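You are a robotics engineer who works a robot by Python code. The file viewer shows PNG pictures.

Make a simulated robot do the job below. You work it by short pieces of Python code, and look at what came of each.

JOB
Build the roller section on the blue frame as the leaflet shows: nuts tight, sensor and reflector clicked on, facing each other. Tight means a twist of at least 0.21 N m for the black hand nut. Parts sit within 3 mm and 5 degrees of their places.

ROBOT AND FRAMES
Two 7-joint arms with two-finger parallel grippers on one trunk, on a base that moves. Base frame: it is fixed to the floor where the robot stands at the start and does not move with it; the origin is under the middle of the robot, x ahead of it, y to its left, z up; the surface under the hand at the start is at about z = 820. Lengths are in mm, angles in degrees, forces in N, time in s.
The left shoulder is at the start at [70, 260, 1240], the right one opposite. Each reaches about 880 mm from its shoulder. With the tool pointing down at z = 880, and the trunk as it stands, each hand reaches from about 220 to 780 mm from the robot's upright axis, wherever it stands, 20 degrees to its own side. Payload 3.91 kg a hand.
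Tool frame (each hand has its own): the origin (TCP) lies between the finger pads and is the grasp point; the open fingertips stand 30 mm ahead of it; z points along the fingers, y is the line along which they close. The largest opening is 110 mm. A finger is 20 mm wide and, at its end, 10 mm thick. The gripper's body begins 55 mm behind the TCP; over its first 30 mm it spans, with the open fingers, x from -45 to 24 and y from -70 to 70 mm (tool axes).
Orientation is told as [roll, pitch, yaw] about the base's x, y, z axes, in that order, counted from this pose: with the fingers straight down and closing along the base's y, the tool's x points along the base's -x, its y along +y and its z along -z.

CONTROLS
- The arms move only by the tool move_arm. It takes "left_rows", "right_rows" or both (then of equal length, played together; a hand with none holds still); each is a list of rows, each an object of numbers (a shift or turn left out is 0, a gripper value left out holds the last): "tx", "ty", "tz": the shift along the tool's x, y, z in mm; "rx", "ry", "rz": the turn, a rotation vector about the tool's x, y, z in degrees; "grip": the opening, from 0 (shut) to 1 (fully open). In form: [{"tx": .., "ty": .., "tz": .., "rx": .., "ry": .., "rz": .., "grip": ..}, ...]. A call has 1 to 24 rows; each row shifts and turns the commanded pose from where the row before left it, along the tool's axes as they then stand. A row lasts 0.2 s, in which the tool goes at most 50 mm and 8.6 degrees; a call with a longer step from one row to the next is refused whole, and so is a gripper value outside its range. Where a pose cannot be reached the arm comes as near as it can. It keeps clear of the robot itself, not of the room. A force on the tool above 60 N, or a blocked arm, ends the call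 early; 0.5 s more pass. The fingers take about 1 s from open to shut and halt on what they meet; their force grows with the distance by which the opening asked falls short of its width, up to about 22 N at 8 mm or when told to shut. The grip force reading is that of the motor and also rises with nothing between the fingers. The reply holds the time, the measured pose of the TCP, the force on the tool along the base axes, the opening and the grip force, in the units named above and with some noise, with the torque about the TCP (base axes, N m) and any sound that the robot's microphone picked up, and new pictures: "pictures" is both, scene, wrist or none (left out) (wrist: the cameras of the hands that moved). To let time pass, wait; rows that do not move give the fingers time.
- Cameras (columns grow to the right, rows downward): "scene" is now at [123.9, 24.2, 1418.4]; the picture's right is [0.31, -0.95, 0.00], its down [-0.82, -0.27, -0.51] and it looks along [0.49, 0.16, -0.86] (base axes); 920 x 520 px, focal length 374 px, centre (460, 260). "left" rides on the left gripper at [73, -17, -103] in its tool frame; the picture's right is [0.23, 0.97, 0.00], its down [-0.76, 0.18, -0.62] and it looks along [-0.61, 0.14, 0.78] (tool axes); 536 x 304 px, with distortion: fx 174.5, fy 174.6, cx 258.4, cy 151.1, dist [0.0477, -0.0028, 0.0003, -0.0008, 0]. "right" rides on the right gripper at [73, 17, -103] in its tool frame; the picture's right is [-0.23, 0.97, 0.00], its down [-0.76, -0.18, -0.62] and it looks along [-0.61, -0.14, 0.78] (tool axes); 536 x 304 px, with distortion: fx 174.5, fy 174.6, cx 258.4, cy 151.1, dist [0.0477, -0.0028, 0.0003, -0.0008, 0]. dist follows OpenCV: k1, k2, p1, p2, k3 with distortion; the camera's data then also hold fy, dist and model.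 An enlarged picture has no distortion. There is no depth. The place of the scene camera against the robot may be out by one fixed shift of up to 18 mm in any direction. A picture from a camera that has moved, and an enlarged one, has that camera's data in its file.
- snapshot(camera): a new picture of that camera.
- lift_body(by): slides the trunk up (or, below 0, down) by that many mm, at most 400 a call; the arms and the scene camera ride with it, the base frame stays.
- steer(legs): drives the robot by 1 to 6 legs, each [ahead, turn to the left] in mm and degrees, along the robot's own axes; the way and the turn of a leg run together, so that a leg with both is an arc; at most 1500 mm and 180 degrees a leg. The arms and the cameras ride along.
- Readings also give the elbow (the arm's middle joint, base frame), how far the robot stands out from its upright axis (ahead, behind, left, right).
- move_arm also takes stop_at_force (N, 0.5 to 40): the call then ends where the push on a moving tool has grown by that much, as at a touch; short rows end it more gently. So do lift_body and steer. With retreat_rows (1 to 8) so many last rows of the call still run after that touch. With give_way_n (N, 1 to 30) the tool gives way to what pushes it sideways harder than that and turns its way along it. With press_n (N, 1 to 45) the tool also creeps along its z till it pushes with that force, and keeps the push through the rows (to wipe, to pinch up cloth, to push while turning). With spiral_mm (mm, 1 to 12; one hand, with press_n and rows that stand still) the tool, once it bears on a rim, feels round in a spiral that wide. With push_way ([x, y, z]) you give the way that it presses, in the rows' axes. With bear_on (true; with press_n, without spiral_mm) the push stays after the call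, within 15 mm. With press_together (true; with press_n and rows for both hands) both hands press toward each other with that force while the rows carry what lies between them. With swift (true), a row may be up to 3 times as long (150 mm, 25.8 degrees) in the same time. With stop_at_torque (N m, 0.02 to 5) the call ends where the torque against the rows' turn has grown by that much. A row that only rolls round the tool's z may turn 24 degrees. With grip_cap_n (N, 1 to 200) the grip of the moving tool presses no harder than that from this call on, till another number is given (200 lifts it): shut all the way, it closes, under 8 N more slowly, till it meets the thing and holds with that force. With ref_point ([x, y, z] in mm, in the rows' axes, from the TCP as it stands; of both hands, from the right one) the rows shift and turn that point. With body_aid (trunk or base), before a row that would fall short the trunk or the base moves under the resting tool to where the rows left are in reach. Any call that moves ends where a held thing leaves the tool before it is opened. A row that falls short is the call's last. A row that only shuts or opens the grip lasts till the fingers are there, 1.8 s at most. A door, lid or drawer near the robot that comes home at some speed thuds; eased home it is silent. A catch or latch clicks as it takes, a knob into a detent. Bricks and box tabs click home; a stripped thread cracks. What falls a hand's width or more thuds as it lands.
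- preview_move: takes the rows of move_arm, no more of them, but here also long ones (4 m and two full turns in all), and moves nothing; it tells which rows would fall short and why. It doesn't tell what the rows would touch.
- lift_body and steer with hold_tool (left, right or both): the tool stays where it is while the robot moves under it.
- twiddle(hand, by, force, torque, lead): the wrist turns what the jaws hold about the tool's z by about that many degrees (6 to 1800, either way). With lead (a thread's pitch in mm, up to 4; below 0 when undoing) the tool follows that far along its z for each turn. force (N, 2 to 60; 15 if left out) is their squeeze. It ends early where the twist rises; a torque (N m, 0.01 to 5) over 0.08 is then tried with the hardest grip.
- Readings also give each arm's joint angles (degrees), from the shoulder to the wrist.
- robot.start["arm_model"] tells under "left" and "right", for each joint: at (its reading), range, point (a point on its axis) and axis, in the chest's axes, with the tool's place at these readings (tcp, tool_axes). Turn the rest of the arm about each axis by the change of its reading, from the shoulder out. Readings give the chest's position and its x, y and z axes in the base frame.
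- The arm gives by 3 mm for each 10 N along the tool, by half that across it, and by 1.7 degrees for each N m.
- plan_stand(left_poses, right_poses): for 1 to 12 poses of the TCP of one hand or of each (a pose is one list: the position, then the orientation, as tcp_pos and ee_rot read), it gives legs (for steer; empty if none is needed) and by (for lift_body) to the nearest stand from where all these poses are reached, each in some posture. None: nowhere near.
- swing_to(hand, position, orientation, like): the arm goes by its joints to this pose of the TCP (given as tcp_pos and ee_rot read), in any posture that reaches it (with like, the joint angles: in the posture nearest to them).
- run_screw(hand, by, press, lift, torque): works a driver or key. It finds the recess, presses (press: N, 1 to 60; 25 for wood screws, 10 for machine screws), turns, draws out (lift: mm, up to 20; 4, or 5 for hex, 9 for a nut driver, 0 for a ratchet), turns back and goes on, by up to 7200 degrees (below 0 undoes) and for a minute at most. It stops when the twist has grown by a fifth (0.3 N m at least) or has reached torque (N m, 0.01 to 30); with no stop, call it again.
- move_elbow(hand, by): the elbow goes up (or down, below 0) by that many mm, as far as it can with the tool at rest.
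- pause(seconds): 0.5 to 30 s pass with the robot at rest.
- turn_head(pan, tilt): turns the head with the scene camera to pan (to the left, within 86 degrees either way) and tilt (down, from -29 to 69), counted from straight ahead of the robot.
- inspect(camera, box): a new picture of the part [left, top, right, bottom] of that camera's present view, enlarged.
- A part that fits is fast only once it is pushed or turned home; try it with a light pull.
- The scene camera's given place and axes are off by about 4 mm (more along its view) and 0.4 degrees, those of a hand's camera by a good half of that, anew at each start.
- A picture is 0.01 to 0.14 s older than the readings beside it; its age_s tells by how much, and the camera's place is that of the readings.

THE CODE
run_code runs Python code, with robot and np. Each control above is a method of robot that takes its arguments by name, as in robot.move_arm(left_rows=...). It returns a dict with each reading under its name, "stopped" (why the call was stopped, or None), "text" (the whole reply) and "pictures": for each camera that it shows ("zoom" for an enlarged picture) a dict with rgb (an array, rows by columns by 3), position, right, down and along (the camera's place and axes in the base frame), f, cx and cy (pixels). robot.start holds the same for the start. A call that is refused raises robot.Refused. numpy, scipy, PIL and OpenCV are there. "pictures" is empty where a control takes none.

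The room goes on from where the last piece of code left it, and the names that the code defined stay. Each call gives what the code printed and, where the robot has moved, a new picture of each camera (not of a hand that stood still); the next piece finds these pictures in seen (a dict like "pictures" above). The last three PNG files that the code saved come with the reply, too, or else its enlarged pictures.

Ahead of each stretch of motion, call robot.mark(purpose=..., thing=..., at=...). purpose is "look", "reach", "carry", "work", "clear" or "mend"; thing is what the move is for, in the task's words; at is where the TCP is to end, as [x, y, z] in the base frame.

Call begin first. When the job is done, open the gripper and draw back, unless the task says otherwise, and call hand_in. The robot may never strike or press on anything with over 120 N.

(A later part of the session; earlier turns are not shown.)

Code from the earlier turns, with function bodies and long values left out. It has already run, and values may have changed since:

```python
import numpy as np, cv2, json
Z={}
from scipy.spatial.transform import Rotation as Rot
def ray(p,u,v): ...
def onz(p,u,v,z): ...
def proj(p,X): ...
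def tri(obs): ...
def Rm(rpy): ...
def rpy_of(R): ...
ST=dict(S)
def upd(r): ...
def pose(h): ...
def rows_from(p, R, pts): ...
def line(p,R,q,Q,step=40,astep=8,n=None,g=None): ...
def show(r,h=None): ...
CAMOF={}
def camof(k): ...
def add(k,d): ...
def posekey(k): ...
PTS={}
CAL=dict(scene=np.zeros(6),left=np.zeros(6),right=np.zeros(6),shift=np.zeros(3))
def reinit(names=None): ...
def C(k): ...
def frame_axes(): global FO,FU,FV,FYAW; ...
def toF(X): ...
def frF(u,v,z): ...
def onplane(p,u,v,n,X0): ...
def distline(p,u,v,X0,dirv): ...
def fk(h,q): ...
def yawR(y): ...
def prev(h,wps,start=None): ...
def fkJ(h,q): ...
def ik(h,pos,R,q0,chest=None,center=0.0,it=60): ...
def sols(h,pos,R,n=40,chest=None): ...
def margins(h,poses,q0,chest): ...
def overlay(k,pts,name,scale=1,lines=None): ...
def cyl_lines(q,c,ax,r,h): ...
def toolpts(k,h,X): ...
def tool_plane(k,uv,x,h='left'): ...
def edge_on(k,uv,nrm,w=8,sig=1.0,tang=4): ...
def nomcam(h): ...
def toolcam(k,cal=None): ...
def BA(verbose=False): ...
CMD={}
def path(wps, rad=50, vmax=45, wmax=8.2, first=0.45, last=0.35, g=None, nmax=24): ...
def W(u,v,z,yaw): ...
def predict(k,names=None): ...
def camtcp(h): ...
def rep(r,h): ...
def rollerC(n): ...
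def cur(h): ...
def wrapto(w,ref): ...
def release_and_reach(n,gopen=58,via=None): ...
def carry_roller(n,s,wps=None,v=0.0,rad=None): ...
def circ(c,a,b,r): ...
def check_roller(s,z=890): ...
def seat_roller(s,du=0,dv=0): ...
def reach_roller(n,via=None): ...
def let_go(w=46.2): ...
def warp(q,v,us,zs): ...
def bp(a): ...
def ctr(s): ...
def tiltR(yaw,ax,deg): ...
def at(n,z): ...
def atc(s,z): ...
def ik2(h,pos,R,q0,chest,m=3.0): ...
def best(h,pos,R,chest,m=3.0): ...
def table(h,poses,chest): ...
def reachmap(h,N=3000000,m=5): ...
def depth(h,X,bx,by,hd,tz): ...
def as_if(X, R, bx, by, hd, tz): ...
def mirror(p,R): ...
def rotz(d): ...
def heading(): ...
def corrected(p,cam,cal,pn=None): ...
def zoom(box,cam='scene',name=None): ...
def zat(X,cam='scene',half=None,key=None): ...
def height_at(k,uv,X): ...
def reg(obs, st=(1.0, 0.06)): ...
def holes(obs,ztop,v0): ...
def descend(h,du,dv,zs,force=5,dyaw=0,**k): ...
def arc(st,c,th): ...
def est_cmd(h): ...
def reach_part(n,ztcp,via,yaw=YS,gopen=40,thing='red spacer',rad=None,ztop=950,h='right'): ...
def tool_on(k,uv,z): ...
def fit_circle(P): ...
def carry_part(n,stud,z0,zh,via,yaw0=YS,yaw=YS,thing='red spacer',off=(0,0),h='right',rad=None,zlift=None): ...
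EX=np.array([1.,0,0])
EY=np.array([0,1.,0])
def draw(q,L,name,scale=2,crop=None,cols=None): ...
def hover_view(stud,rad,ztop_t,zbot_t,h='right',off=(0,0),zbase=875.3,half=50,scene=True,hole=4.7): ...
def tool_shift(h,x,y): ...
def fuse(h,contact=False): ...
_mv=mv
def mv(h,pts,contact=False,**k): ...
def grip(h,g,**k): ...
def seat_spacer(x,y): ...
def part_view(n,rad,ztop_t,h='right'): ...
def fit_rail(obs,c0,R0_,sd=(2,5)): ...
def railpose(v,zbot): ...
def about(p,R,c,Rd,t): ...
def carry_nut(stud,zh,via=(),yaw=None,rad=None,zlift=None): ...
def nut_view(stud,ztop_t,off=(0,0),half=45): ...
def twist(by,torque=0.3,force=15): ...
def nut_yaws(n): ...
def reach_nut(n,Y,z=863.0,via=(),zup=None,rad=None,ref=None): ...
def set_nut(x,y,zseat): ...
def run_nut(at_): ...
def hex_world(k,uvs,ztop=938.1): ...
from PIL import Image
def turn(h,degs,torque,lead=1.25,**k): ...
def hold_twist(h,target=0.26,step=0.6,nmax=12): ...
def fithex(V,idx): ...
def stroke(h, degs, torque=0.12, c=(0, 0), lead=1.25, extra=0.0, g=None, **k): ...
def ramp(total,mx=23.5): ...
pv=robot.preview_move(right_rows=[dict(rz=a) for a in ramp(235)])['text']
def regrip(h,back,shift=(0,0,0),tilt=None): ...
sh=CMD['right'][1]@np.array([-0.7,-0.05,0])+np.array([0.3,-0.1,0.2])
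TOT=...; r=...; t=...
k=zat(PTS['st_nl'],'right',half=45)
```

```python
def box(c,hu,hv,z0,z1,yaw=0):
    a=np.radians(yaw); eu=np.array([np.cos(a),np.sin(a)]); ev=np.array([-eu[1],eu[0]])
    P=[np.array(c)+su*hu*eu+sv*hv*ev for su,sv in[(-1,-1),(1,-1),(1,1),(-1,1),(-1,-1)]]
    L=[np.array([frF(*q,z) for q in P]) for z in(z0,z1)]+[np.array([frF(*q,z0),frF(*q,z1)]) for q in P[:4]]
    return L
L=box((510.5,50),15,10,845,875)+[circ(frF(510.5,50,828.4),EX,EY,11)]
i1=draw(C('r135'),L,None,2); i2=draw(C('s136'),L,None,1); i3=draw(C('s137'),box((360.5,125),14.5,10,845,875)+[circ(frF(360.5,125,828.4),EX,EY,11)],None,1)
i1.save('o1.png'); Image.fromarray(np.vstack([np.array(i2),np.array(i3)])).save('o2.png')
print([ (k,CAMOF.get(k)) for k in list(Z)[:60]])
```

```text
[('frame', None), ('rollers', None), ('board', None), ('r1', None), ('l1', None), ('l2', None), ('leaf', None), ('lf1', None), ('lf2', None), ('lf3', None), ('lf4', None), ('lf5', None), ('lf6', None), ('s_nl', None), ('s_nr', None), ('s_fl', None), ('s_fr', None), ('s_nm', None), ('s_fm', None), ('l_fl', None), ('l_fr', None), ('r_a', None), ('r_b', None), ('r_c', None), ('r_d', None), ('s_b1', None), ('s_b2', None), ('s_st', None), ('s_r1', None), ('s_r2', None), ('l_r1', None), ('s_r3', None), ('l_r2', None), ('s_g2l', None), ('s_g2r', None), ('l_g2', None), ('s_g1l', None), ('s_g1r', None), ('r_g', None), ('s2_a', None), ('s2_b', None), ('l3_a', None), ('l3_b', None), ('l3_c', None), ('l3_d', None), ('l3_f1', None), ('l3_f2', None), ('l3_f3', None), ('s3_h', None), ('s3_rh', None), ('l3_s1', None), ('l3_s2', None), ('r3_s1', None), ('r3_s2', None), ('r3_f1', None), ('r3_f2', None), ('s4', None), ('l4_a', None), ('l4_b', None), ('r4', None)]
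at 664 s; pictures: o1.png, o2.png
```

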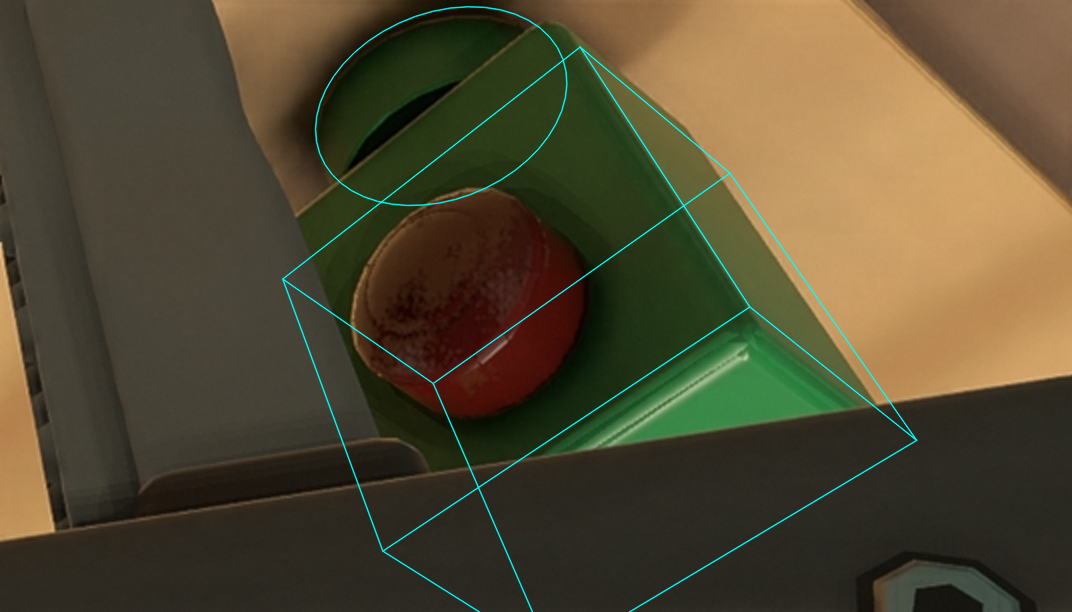

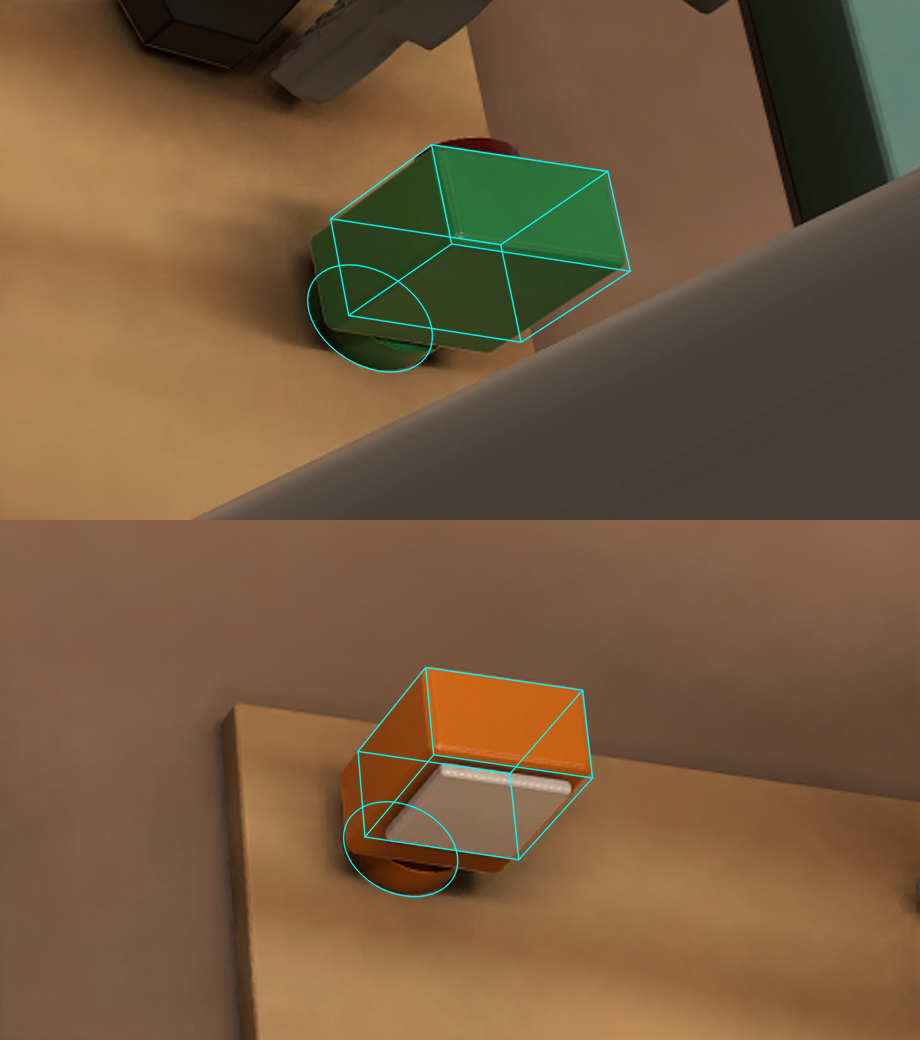

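```python
ims=[np.array(Image.fromarray(Z[k]['rgb']).resize((736,416))) for k in('lf1','lf2','lf3','lf4','lf5','lf6')]
Image.fromarray(np.vstack([np.hstack(ims[0:2]),np.hstack(ims[2:4]),np.hstack(ims[4:6])])).save('o1.png')
print([k for k in list(Z)[60:]])
```

```text
['r4b', 's5', 'r5', 's11', 's12', 's13', 's14', 's15', 's16', 's17', 'sw', 'sw2', 's18', 's19', 's20', 'l21', 'l22', 'l23', 's24', 'l_wall1', 's25', 's26', 'r27', 's28', 's29', 's30', 's31', 's32', 's33', 's34', 'l35', 'l_hold0', 's36', 's37', 's38', 'r39', 'r40', 'r41', 'r42', 'r43', 'r44', 's45', 's46', 's47', 's48', 'r49', 's50', 'r51', 's52', 'r53', 's54', 'r55', 's56', 'r57', 's58', 'r59', 's60', 'r61', 's62', 'r63', 's64', 'r65', 'r66', 'r67', 's68', 's69', 's70', 'r71', 'r72', 's73', 'r74', 'r75', 's76', 'r77', 's78', 's79', 'l80', 's81', 's82', 's83', 's84', 's85', 's86', 's87', 'l88', 's89', 's90', 's91', 's92', 's93', 's94', 's95', 's96', 's97', 's98', 's99', 's100', 's101', 's102', 's103', 's104', 's105', 's106', 's107', 'l108', 'l109', 'r110', 'r111', 'r112', 'r113', 'r114', 'r115', 'r116', 'r117', 's118', 'r119', 's120', 'r121', 'r122', 'r123', 'r124', 'r125', 'r126', 'r127', 'r128', 'r129', 'r130', 'r131', 'r132', 'r133', 'r134', 'r135', 's136', 's137', 'r138', 'r139', 'r140', 'r141', 'r142']
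at 664 s; pictures: o1.png
```

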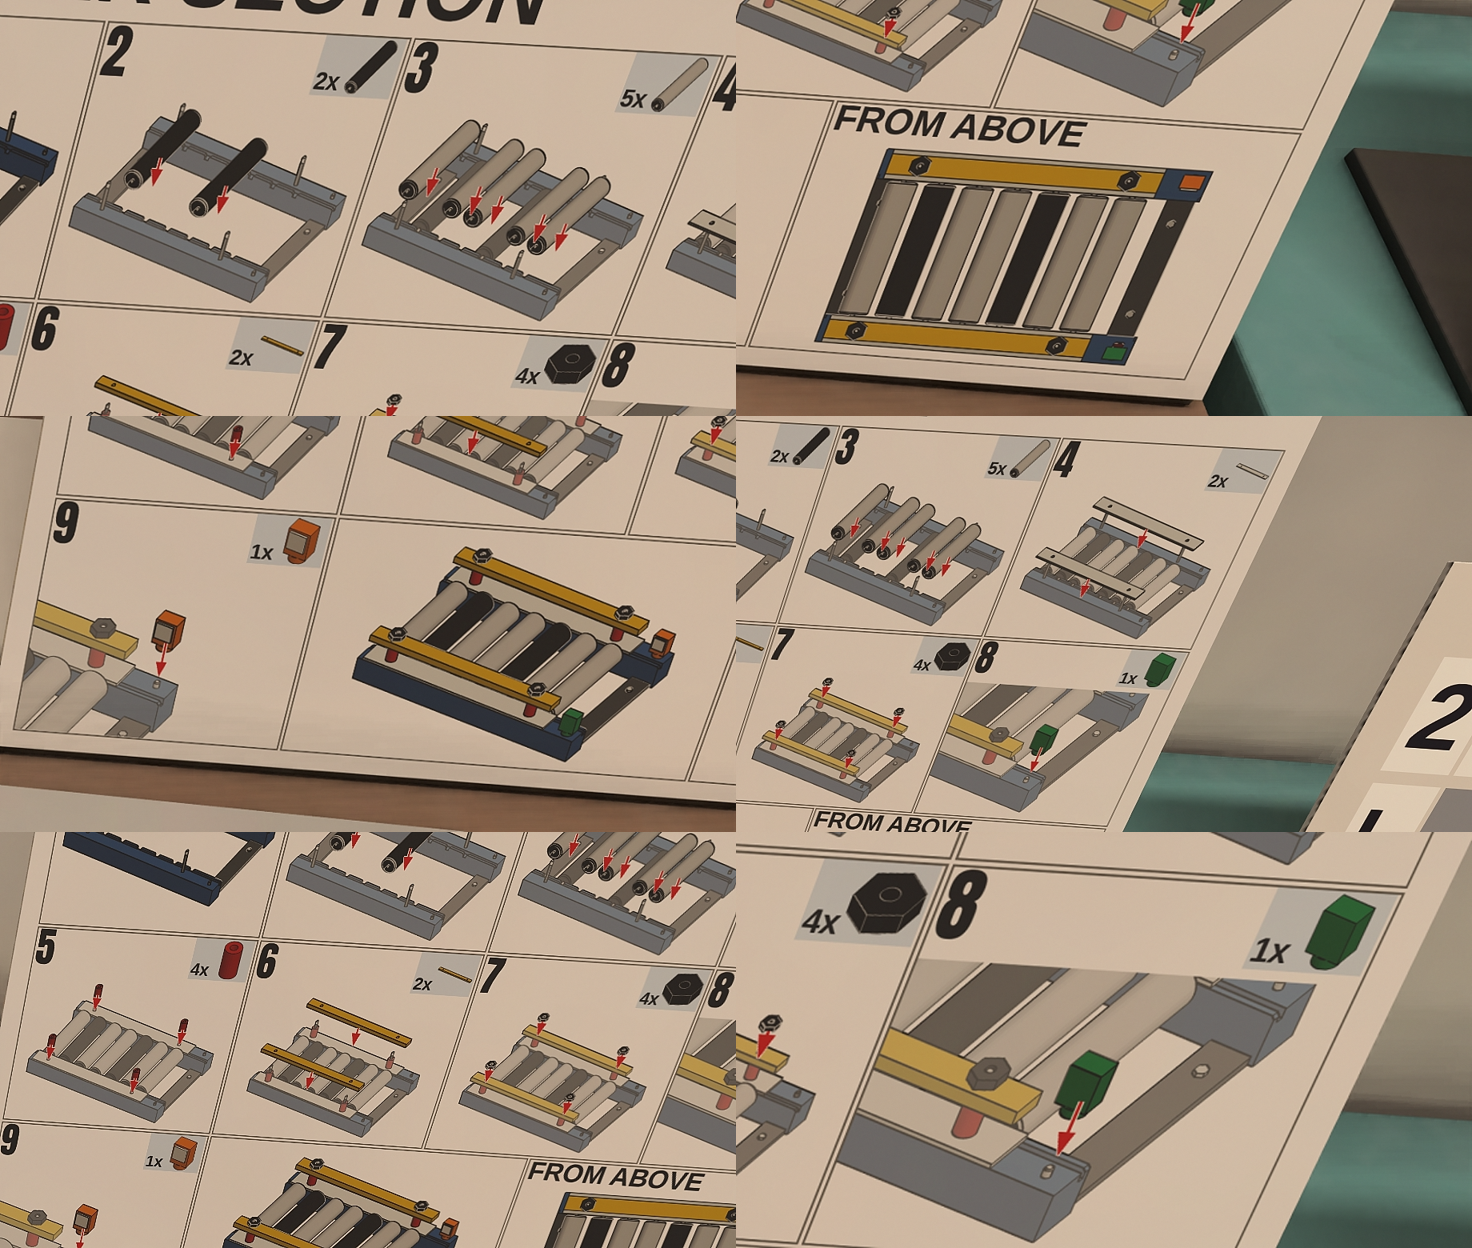

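```python
def plan_sens():
    w0=wrapto(cur('right'),FYAW-270); f0=toF(w0[:3]); Y0=w0[3]-FYAW; Y=-180
    pts=path([w0,W(f0[0],f0[1],f0[2]+45,Y0),W(230,-10,992,Y0+58),W(510.5,50.1,968,Y),W(510.5,50.1,882,Y)],rad=[22,80,45],first=0.3,last=0.2)
    return [(p,R,46/110 if i>2 else None) for i,(p,R,_) in enumerate(pts)],f0
pts,f0=plan_sens()
for p_,R_,_ in pts[-6:]: print(np.round(toF(p_),1),np.round(rpy_of(R_)[2]-FYAW,1))
pv=robot.preview_move(right_rows=rows_from(*CMD['right'],pts))['text']; print(pv); assert 'every row' in pv
robot.mark(purpose='clear',thing='black hand nut',at=frF(f0[0],f0[1],995).tolist())
r=grip('right',41/110); print(r['right_width'],r['right_moment'])
CMD['right']=None; fuse('right'); pts,f0=plan_sens()
robot.mark(purpose='reach',thing='sensor',at=pts[-1][0].tolist())
r=mv('right',pts,check=False,pictures='both'); rep(r,'right')
k=zat(frF(510.5,50,855),'right',half=60); print(k)
def tbox(c,hx,hy,z0,z1,yaw=0):
    a=np.radians(yaw); ex=np.array([np.cos(a),np.sin(a)]); ey=np.array([-ex[1],ex[0]])
    P=[np.array(c)+sx*hx*ex+sy*hy*ey for sx,sy in[(-1,-1),(1,-1),(1,1),(-1,1),(-1,-1)]]
    return [np.array([[*q,z] for q in P]) for z in(z0,z1)]+[np.array([[*q,z0],[*q,z1]]) for q in P[:4]]
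zt=CMD['right'][0][2]
draw(toolcam(k),tbox((0,0),10,15,zt-875,zt-839)+[circ([0,0,zt-828.4],EX,EY,11)],'o1.png',2)
```

```text
[429.4  32.7 974.9] -192.2
[471.3  41.7 971.4] -185.9
[505.6  49.  951. ] -180.7
[510.5  50.1 908.7] -180.0
[510.5  50.1 890.6] -180.0
[510.5  50.1 882. ] -180.0
every row is in reach
41.0 [-0.01, 0.02, -0.01]
right F-pos [509.2  51.2 879.7] rot [  -0.3    0.1 -167.8] F [0.0, -0.2, -0.7] M [0.0, 0.0, 0.0] w 46.2 gf 0.0 q [66.0, 85.0, -131.0, 82.0, -24.0, 6.0, -55.0] t 669.0 stop None
    cmd [510.2  50.9 881. ] camTCP [510.7  52.  880.2] [-0.22, 0.06, -167.91]
r143
at 669 s; pictures: scene, right, o1.png
```

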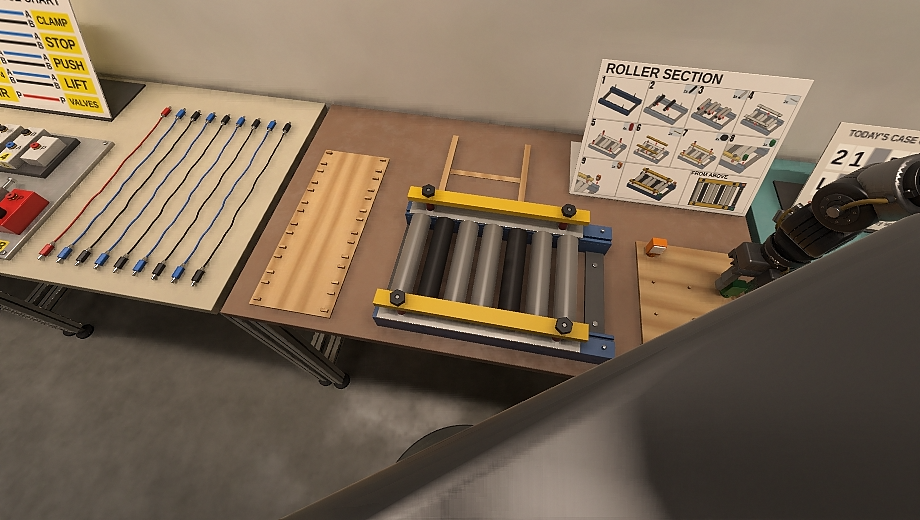

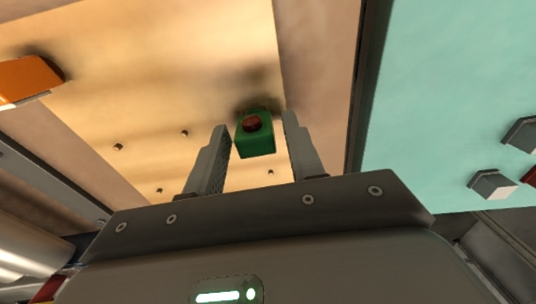

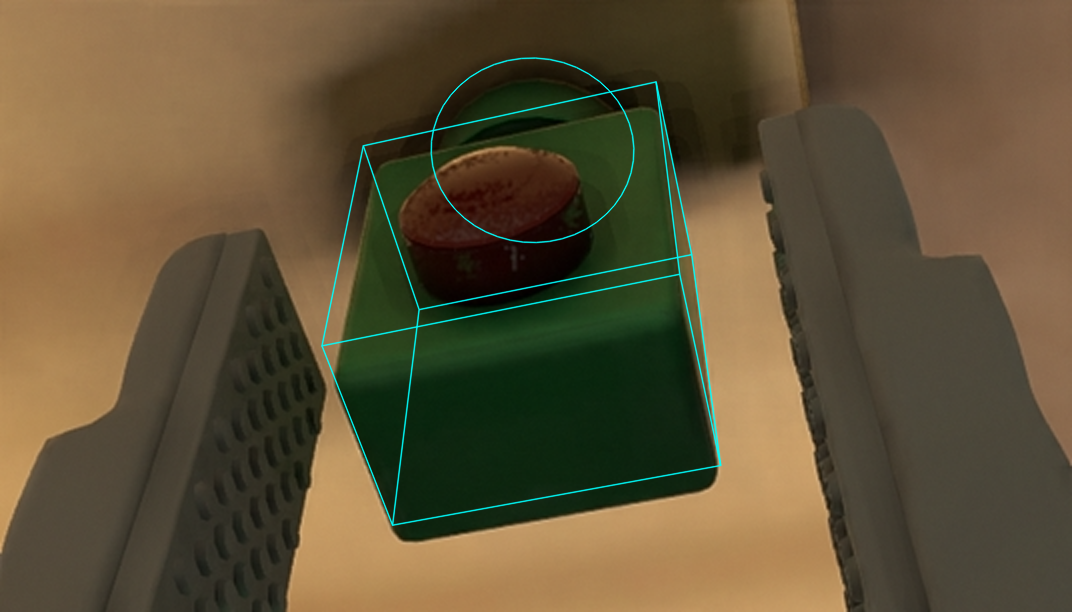

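```python
q=toolcam(k); q['rgb']=np.clip((q['rgb']/255.)**0.6*255,0,255).astype(np.uint8)
zt=880.0
draw(q,tbox((-1.9,-0.1),10,14.3,zt-874.4,zt-838.4)+[circ([-1.9,-0.1,zt-828.4],EX,EY,11)],'o1.png',2)
```

```text
at 669 s; pictures: o1.png
```

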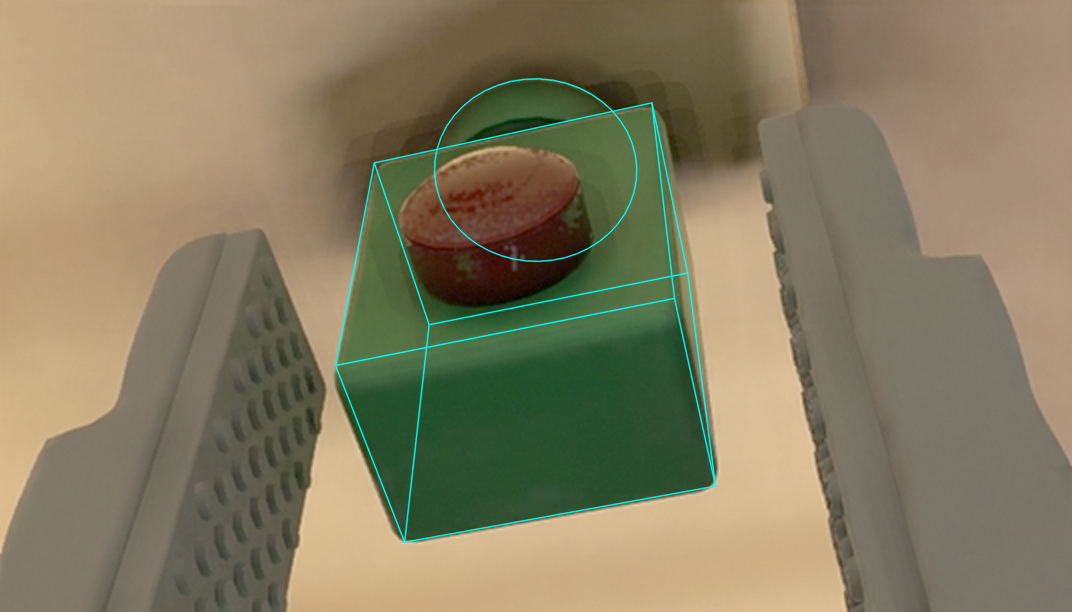

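```python
CMD['right']=None; fuse('right'); p,R=CMD['right']; print(toF(p),rpy_of(R))
pg=p+R@np.array([-1.9,0,0]); pg[2]=880.5; Rg=Rm([0,0,FYAW-180]); f=toF(pg); print(f)
for hov in[(237.9,-133.5,972),(237.9,-133.5,962),(258,-133.5,950)]:
    pts=path([W(f[0],f[1],f[2],-180),W(f[0],f[1],hov[2]-12,-180),W(hov[0]+20,hov[1]+13,hov[2]+3,-180),W(*hov,-180)],rad=[55,20],first=0.25,last=0.2)
    pp=[(pg,Rg,None)]+pts+[(frF(237.9,-133.5,z),Rg,None) for z in(945,930,915)]
    print(hov,len(pp),robot.preview_move(right_rows=rows_from(p,R,pp))['text'])
```

```text
[509.9  51.6 879.9] [  -0.3    0.1 -167.9]
[509.9  49.7 880.5]
(237.9, -133.5, 972) 16 every row is in reach
(237.9, -133.5, 962) 16 every row is in reach
(258, -133.5, 950) 15 every row is in reach
at 669 s; pictures: scene
```

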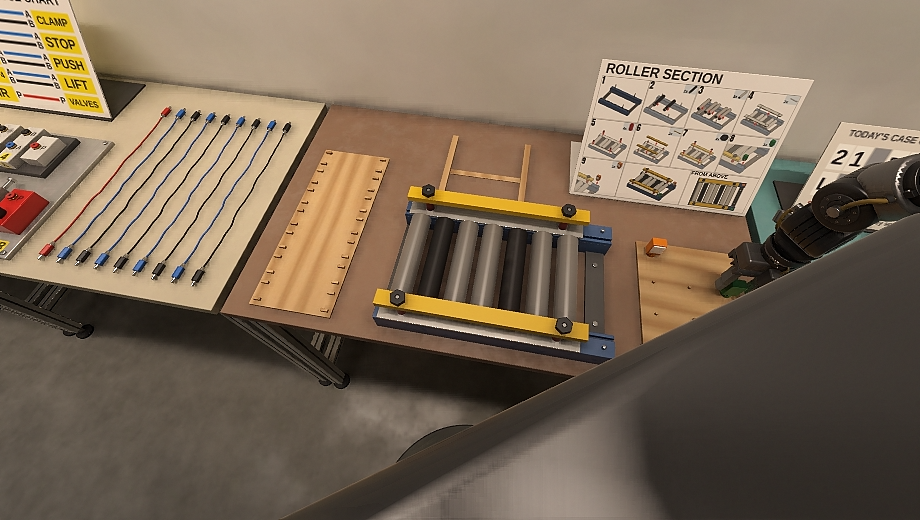

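```python
hov=(237.9,-133.5,972)
pts=path([W(f[0],f[1],f[2],-180),W(f[0],f[1],hov[2]-12,-180),W(hov[0]+20,hov[1]+13,hov[2]+3,-180),W(*hov,-180)],rad=[55,20],first=0.25,last=0.2)
for p_,R_,_ in pts[:4]: print(np.round(toF(p_),1))
robot.mark(purpose='reach',thing='sensor',at=pg.tolist())
r=_mv('right',[(pg,Rg,None),(pg,Rg,0)],check=False); fuse('right'); print('grip',r['right_width'],r['right_ft_force'],r['right_moment'])
assert 26<r['right_width']<32
robot.mark(purpose='carry',thing='sensor',at=pts[-1][0].tolist())
r=mv('right',pts,check=False,pictures='both'); rep(r,'right')
def part_view(peg,zb,c=(0,0),half=55,zc=50,hx=10):
    p,R=CMD['right']; k=zat(p+[0,0,-zc],'right',half=half); q=toolcam(k); q['rgb']=np.clip((q['rgb']/255.)**0.7*255,0,255).astype(np.uint8)
    s=R.T@(PTS[peg]-p); print(k,'peg in tool (by command)',s)
    L=tbox(c,hx,14.5,zb-46,zb-10)[:2]+[circ([c[0],c[1],zb],EX,EY,11),circ(s,EX,EY,3),circ(s+[0,0,8.7],EX,EY,4)]
    draw(q,L,'o1.png',2,cols=[(0,255,255)]*3+[(0,255,0)]*2); return k
k=part_view('peg_n',52.1)
```

```text
[509.9  49.7 890.9]
[509.8  49.6 910.6]
[497.4  41.2 948.3]
[465.8  19.9 962.6]
grip 29.2 [0.0, 0.4, -0.1] [0.02, 0.03, 0.0]
right F-pos [ 239.1 -135.1  970.8] rot [   0.2   -0.2 -167.5] F [-0.3, -0.2, -0.5] M [-0.03, 0.01, 0.02] w 29.2 gf 21.7 q [69.0, 65.0, -122.0, 142.0, -60.0, -44.0, 10.0] t 672.9 stop None
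    cmd [ 238.5 -134.   971.8] camTCP [ 240.  -135.   971.9] [0.21, -0.22, -167.62]
r144 peg in tool (by command) [ 0.5 -0.6 92.8]
at 673 s; pictures: scene, right, o1.png
```

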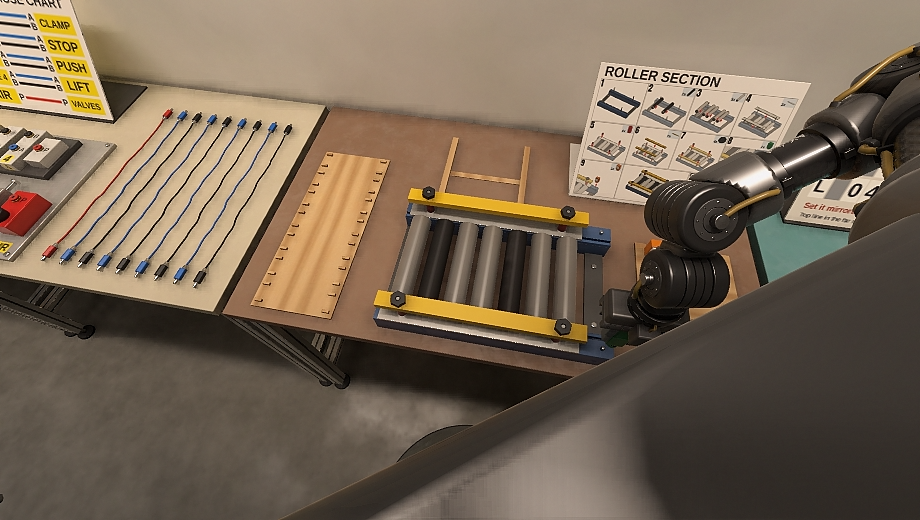

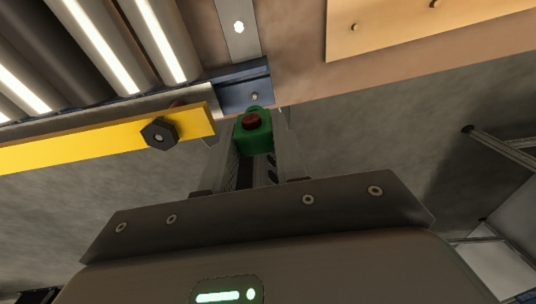

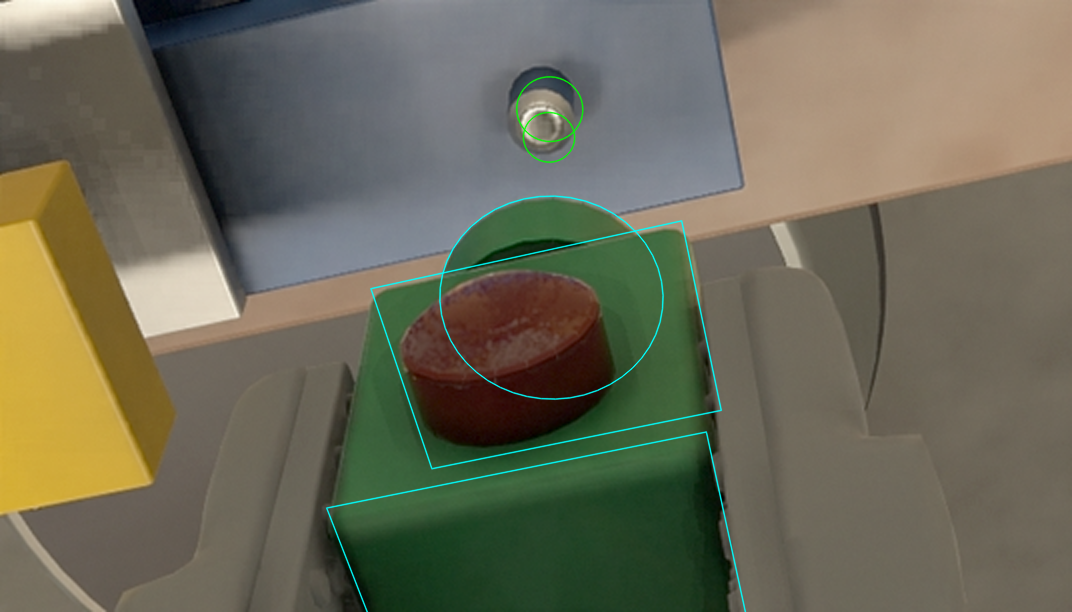

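```python
st=tool_on(k,np.array((541,126))*0.5,92.4); print('peg',st)
du,dv=tool_shift('right',st[0],st[1]); f=toF(CMD['right'][0]); R=CMD['right'][1]
robot.mark(purpose='carry',thing='sensor',at=frF(f[0]+du,f[1]+dv,922.5).tolist())
r=mv('right',[(frF(f[0]+du,f[1]+dv,z),R,None) for z in(962,946,938,935)]); rep(r,'right')
r=descend('right',0,0,[933,931,929,927,925,923.5,922,921,920],force=5,pictures='wrist')
k=part_view('peg_n',52.1)
```

```text
peg [ 2.2 -1.1 92.4]
right F-pos [ 237.4 -132.6  935.5] rot [   0.2   -0.2 -167.5] F [0.6, 0.3, -0.7] M [0.0, -0.01, 0.0] w 29.2 gf 22.3 q [62.0, 65.0, -120.0, 135.0, -52.0, -46.0, 1.0] t 674.2 stop None
    cmd [ 237.3 -131.9  935.1] camTCP [ 236.4 -131.8  934.9] [0.03, -0.24, -167.55]
right F-pos [ 238.8 -133.   923.1] rot [   0.2   -0.2 -167.5] F [0.0, -1.1, -1.1] M [0.01, 0.01, 0.02] w 29.2 gf 22.3 q [60.0, 64.0, -120.0, 133.0, -49.0, -46.0, -2.0] t 676.4 stop stopped in row 8 (right hand): the force on the tool changed by as much as was asked; the commanded pose now lies on the row's line, as far along as the tool got
   > heard: snap
   > stopped in row 8 (right hand): the force on the tool changed by as much as was asked; the commanded pose now lies on the row's line, as far along as the tool got
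    cmd [ 237.9 -132.4  923. ] camTCP [ 237.5 -132.1  923. ] [0.24, -0.17, -167.45]
r145 peg in tool (by command) [-1.1 -0.  44.1]
at 676 s; pictures: scene, right, o1.png
```

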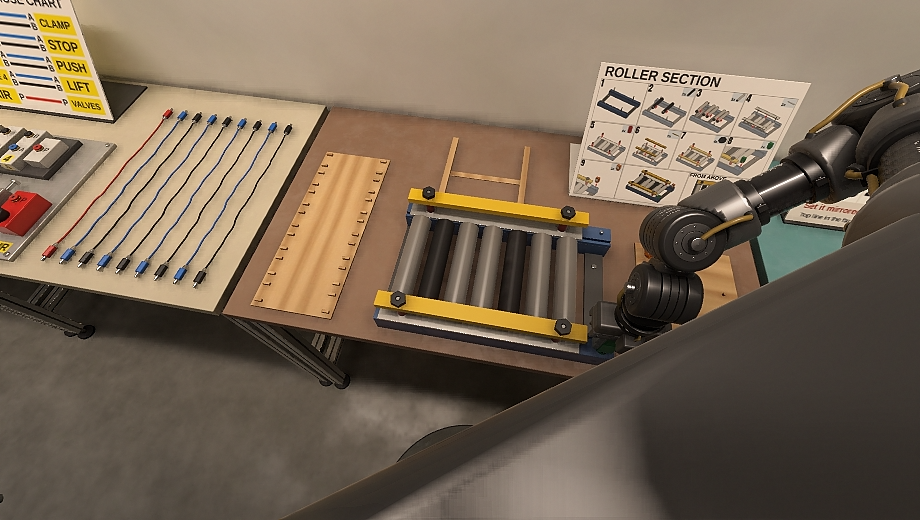

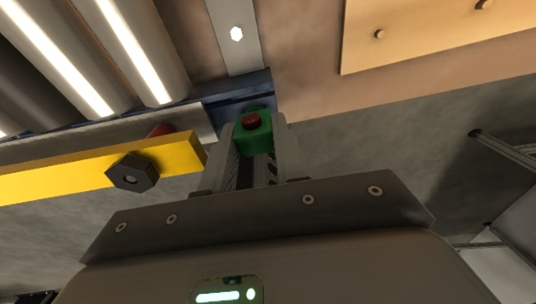

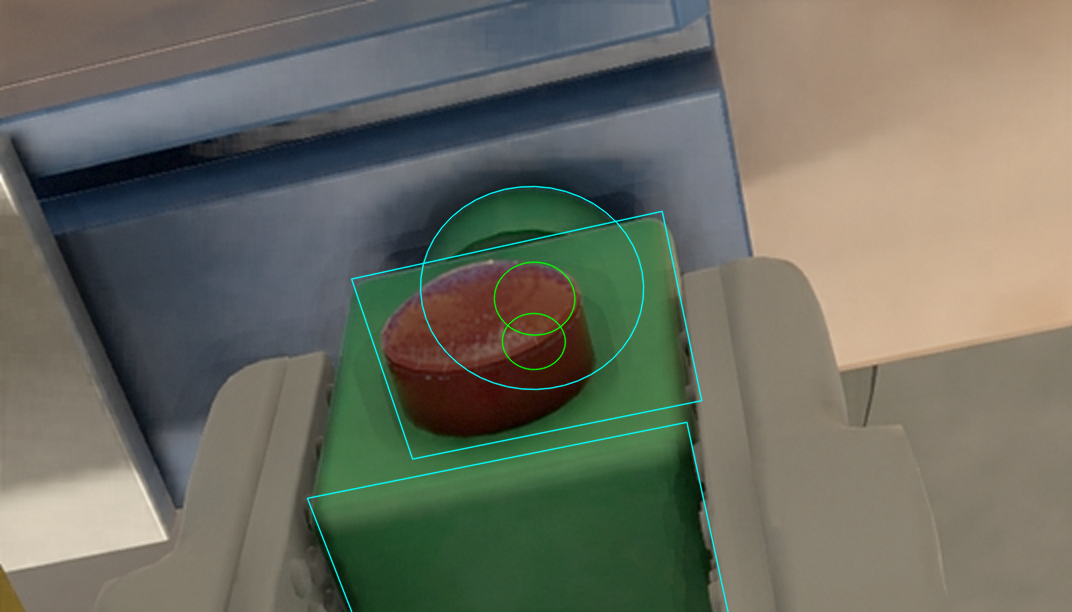

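```python
def press_pull(thing,down=3.0,up=1.2):
    p,R=CMD['right']; robot.mark(purpose='work',thing=thing,at=p.tolist())
    r=_mv('right',[(p-[0,0,down/2],R,None),(p-[0,0,down],R,None),(p-[0,0,down],R,None),(p-[0,0,down],R,None)],check=False); rep(r,'right')
    Fz=r['right_mean force'][2]; z0=p[2]-down+Fz*0.3; print('press',Fz,'neutral z',z0)
    pu=np.array([p[0],p[1],z0+up])
    r=_mv('right',[(np.array([p[0],p[1],z0]),R,None),(pu,R,None),(pu,R,None),(pu,R,None)],check=False); rep(r,'right'); return r,z0
r,z0=press_pull('sensor')
k=part_view('peg_n',52.1)
```

```text
right F-pos [ 238.8 -133.   923.1] rot [   0.2   -0.2 -167.5] F [-0.1, -0.5, 7.3] M [-0.03, 0.02, -0.04] w 29.2 gf 22.0 q [60.0, 65.0, -120.0, 133.0, -49.0, -46.0, -2.0] t 677.2 stop None
    cmd [ 237.9 -132.4  920. ] camTCP [ 237.5 -132.1  922.9] [0.24, -0.14, -167.45]
press 7.03 neutral z 922.1564910084383
right F-pos [ 238.8 -133.   923.1] rot [   0.2   -0.2 -167.5] F [-0.6, -0.4, -3.2] M [-0.01, 0.03, -0.01] w 29.2 gf 22.1 q [60.0, 65.0, -120.0, 133.0, -49.0, -46.0, -2.0] t 678.1 stop None
    cmd [ 237.9 -132.4  923.4] camTCP [ 237.5 -132.   922.9] [0.22, -0.19, -167.46]
r146 peg in tool (by command) [-1.1 -0.  44.4]
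at 678 s; pictures: scene, o1.png
```

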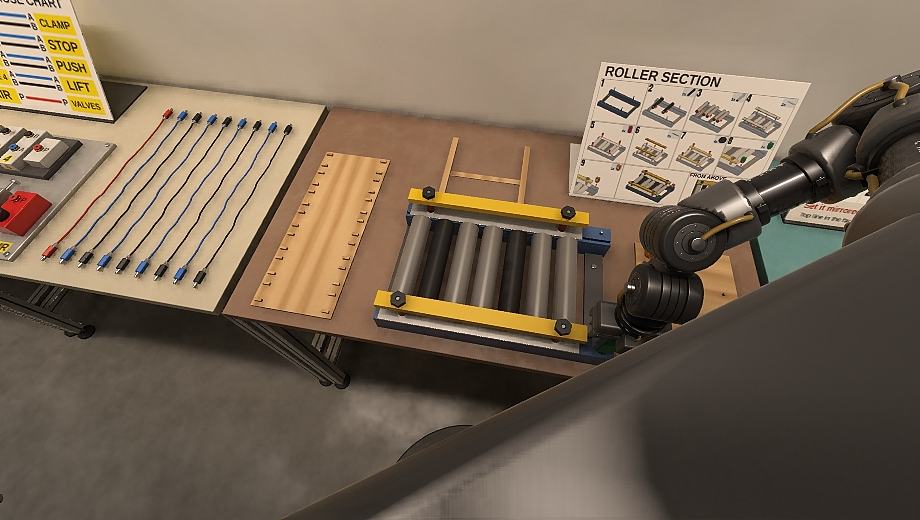

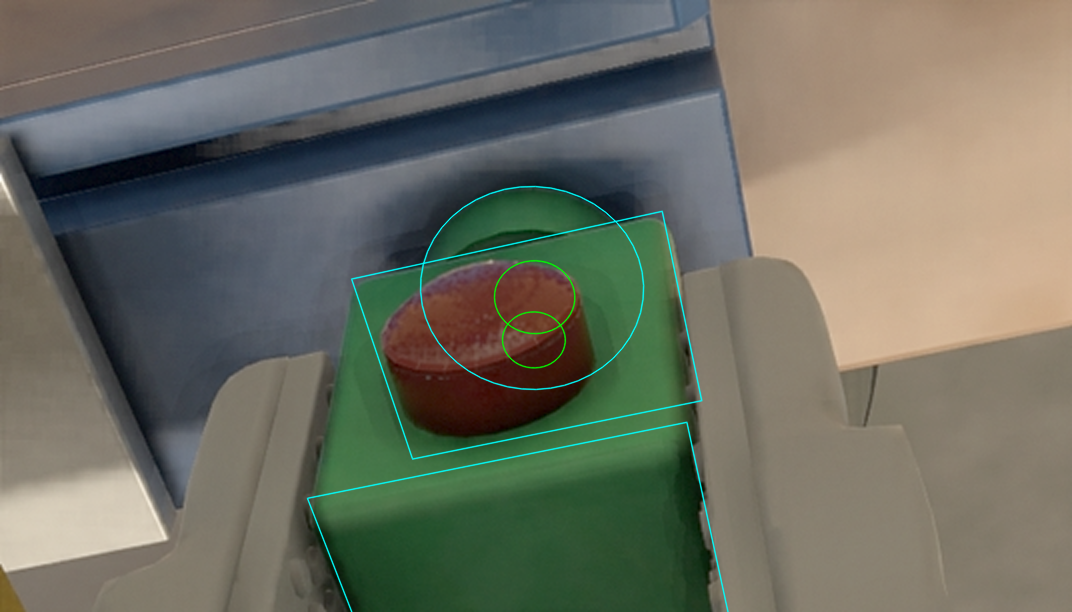

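```python
sc_=corrected(robot.snapshot(camera='scene')['pictures']['scene'],'scene',CAL)
print('leaflet foot',toF(onz(sc_,570,195,821)))
def plan_refl():
    w0=wrapto(cur('right'),FYAW-180); f0=toF(w0[:3]); Y0=w0[3]-FYAW; Y=-180
    pts=path([w0,W(f0[0],f0[1],f0[2]+44,Y0),W(360.3,124.8,952,Y),W(360.3,124.8,880.5,Y)],rad=[16,38],first=0.3,last=0.2)
    return [(p,R,46/110 if i>2 else None) for i,(p,R,_) in enumerate(pts)],f0
pts,f0=plan_refl()
for p_,R_,_ in pts: print(np.round(toF(p_),1),np.round(rpy_of(R_)[2]-FYAW,1))
pv=robot.preview_move(right_rows=rows_from(*CMD['right'],pts))['text']; print(pv); assert 'every row' in pv
robot.mark(purpose='clear',thing='sensor',at=frF(f0[0],f0[1],965).tolist())
p,R=CMD['right']; r=_mv('right',[(p-[0,0,1],R,40/110),(p-[0,0,1],R,40/110)],check=False); print(r['right_width'],r['right_ft_force'])
CMD['right']=None; fuse('right'); pts,f0=plan_refl()
robot.mark(purpose='reach',thing='reflector',at=pts[-1][0].tolist())
r=mv('right',pts,check=False,pictures='both'); rep(r,'right')
k=zat(frF(360.5,125,855),'right',half=60); print(k)
q=toolcam(k); q['rgb']=np.clip((q['rgb']/255.)**0.7*255,0,255).astype(np.uint8); zt=est_cmd('right')[0][2]
draw(q,tbox((0,0),10,14.5,zt-874.4,zt-838.4)+[circ([0,0,zt-828.4],EX,EY,11)],'o1.png',2)
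```

```text
leaflet foot [177.4 277.7 821. ]
[ 237.9 -132.4  936.8] -180.0
[ 239.1 -129.8  961.8] -180.0
[257.8 -90.6 964.9] -180.0
[277.  -50.2 962.4] -180.0
[296.3  -9.7 960. ] -180.0
[315.5  30.7 957.6] -180.0
[334.8  71.2 955.2] -180.0
[353.6 110.7 947.9] -180.0
[360.3 124.8 908.3] -180.0
[360.3 124.8 889.5] -180.0
[360.3 124.8 880.5] -180.0
every row is in reach
40.3 [0.2, 0.0, 0.0]
right F-pos [359.8 125.1 880.2] rot [  -0.2    0.1 -168. ] F [-0.6, -0.1, -0.1] M [0.02, 0.01, -0.03] w 46.5 gf 0.0 q [65.0, 71.0, -116.0, 80.0, -40.0, 0.0, -45.0] t 681.5 stop None
    cmd [359.9 125.  880.6] camTCP [359.4 125.2 881.4] [-0.21, 0.01, -167.92]
r147
at 682 s; pictures: scene, right, o1.png
```

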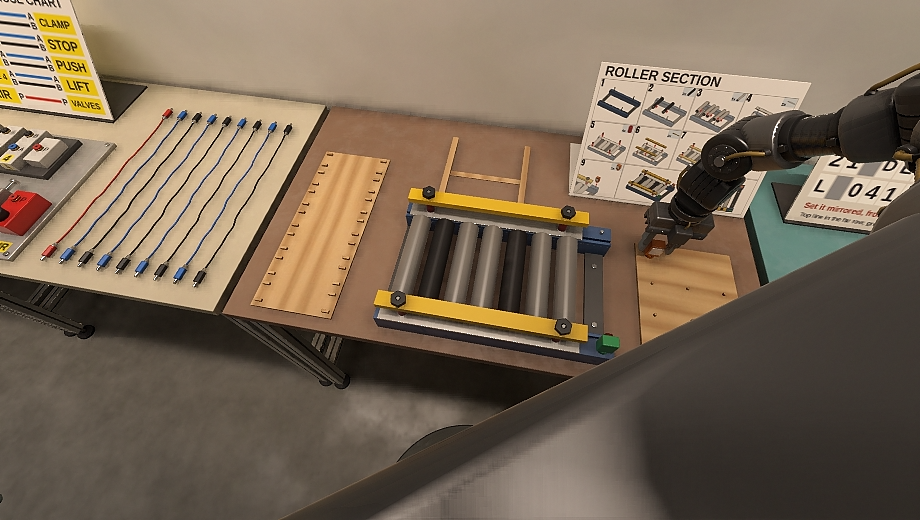

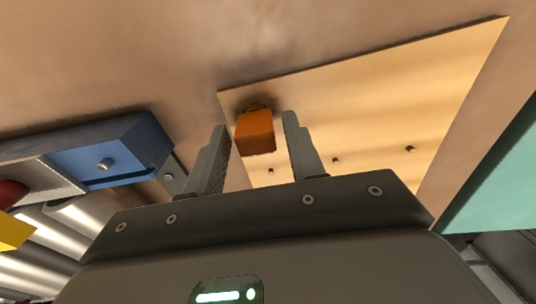

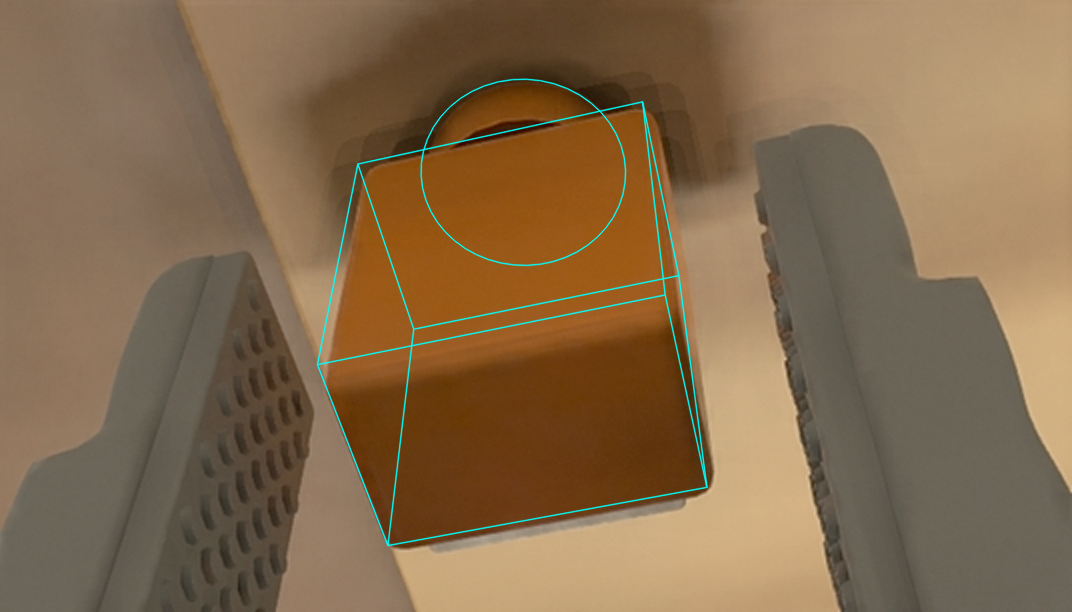

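```python
p,R=CMD['right']; pg=p+R@np.array([-0.3,0.4,0]); f=toF(pg); hov=(238.0,132.9,972)
pts=path([W(f[0],f[1],f[2],-180),W(f[0],f[1],hov[2]+2,-180),W(*hov,-180)],rad=[60],first=0.25,last=0.2)
for p_,R_,_ in pts: print(np.round(toF(p_),1))
pv=robot.preview_move(right_rows=rows_from(p,R,[(pg,R,None)]+pts+[(frF(238,132.9,z),R,None) for z in(945,915)]))['text']; assert 'every row' in pv,pv
robot.mark(purpose='reach',thing='reflector',at=pg.tolist())
r=_mv('right',[(pg,R,38/110),(pg,R,0)],check=False); fuse('right'); print('grip',r['right_width'],r['right_ft_force'],r['right_moment'])
assert 26<r['right_width']<32
robot.mark(purpose='carry',thing='reflector',at=pts[-1][0].tolist())
r=mv('right',pts,check=False,pictures='both'); rep(r,'right')
k=part_view('peg_f',52.2)
```

```text
[360.3 124.7 891.7]
[360.3 124.7 912.8]
[348.8 125.5 954.8]
[309.8 128.1 972.7]
[265.5 131.1 972.4]
[246.9 132.3 972.1]
[238.  132.9 972. ]
grip 29.0 [0.5, 0.2, 0.8] [-0.03, 0.02, 0.03]
right F-pos [237.5 132.5 971.6] rot [  -0.2    0.  -168. ] F [1.0, -0.2, 0.2] M [-0.02, -0.03, 0.0] w 29.0 gf 22.4 q [78.0, 66.0, -109.0, 94.0, -60.0, -6.0, -30.0] t 684.8 stop None
    cmd [237.9 132.9 972. ] camTCP [237.5 133.2 972.2] [-0.13, -0.03, -167.97]
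r148 peg in tool (by command) [-0.   0.2 92.9]
at 685 s; pictures: scene, right, o1.png
```

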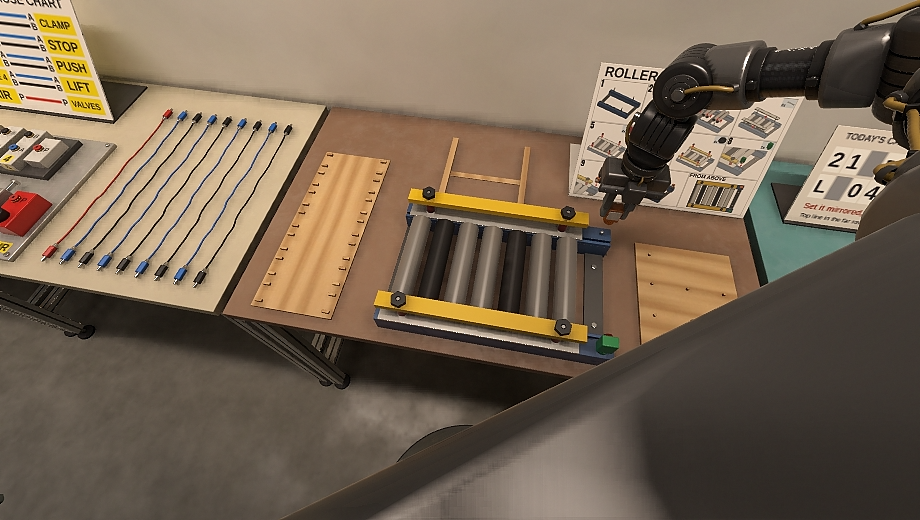

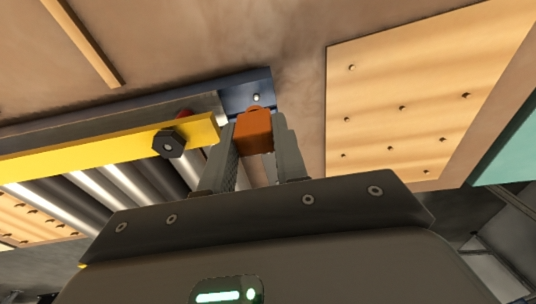

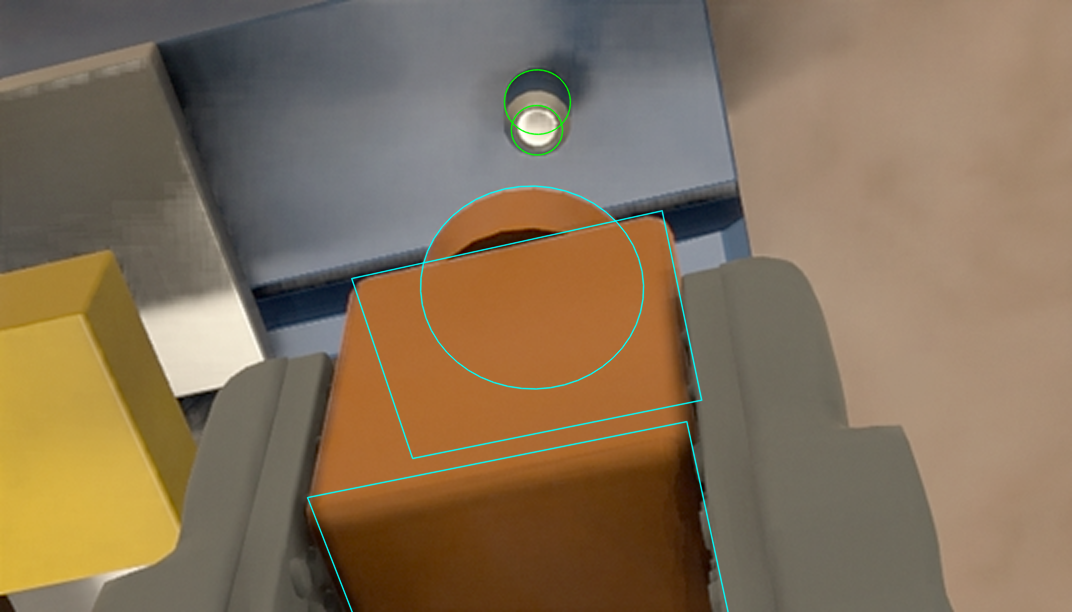

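```python
st=tool_on(k,np.array((537,127))*0.5,92.8); print('peg',st)
du,dv=tool_shift('right',st[0],st[1]); f=toF(CMD['right'][0]); R=CMD['right'][1]
robot.mark(purpose='carry',thing='reflector',at=frF(f[0]+du,f[1]+dv,922.6).tolist())
r=mv('right',[(frF(f[0]+du,f[1]+dv,z),R,None) for z in(962,946,938,935)]); rep(r,'right')
r=descend('right',0,0,[933,931,929,927,925,923.5,922,921,920,919],force=7,pictures='wrist')
k=part_view('peg_f',52.2)
```

```text
peg [ 0.4  0.3 92.8]
right F-pos [238.  132.8 933.7] rot [  -0.2    0.  -168. ] F [-0.4, 0.5, -0.4] M [0.02, 0.0, 0.03] w 29.0 gf 22.7 q [73.0, 64.0, -110.0, 89.0, -55.0, -7.0, -32.0] t 685.9 stop None
    cmd [238.3 133.3 934.9] camTCP [238.9 134.  935.6] [-0.15, -0.03, -167.98]
right F-pos [238.5 131.5 922.6] rot [  -0.2    0.1 -168. ] F [0.5, 0.5, 0.1] M [-0.05, -0.03, 0.01] w 29.0 gf 22.1 q [72.0, 63.0, -110.0, 87.0, -53.0, -7.0, -32.0] t 688.7 stop stopped in row 10 (right hand): the force on the tool changed by as much as was asked; the commanded pose now lies on the row's line, as far along as the tool got
   > heard: snap
   > stopped in row 10 (right hand): the force on the tool changed by as much as was asked; the commanded pose now lies on the row's line, as far along as the tool got
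    cmd [238.  132.8 922.9] camTCP [237.3 133.8 923.5] [-0.16, 0.16, -167.87]
r149 peg in tool (by command) [ 0.1  0.  43.9]
at 689 s; pictures: scene, right, o1.png
```

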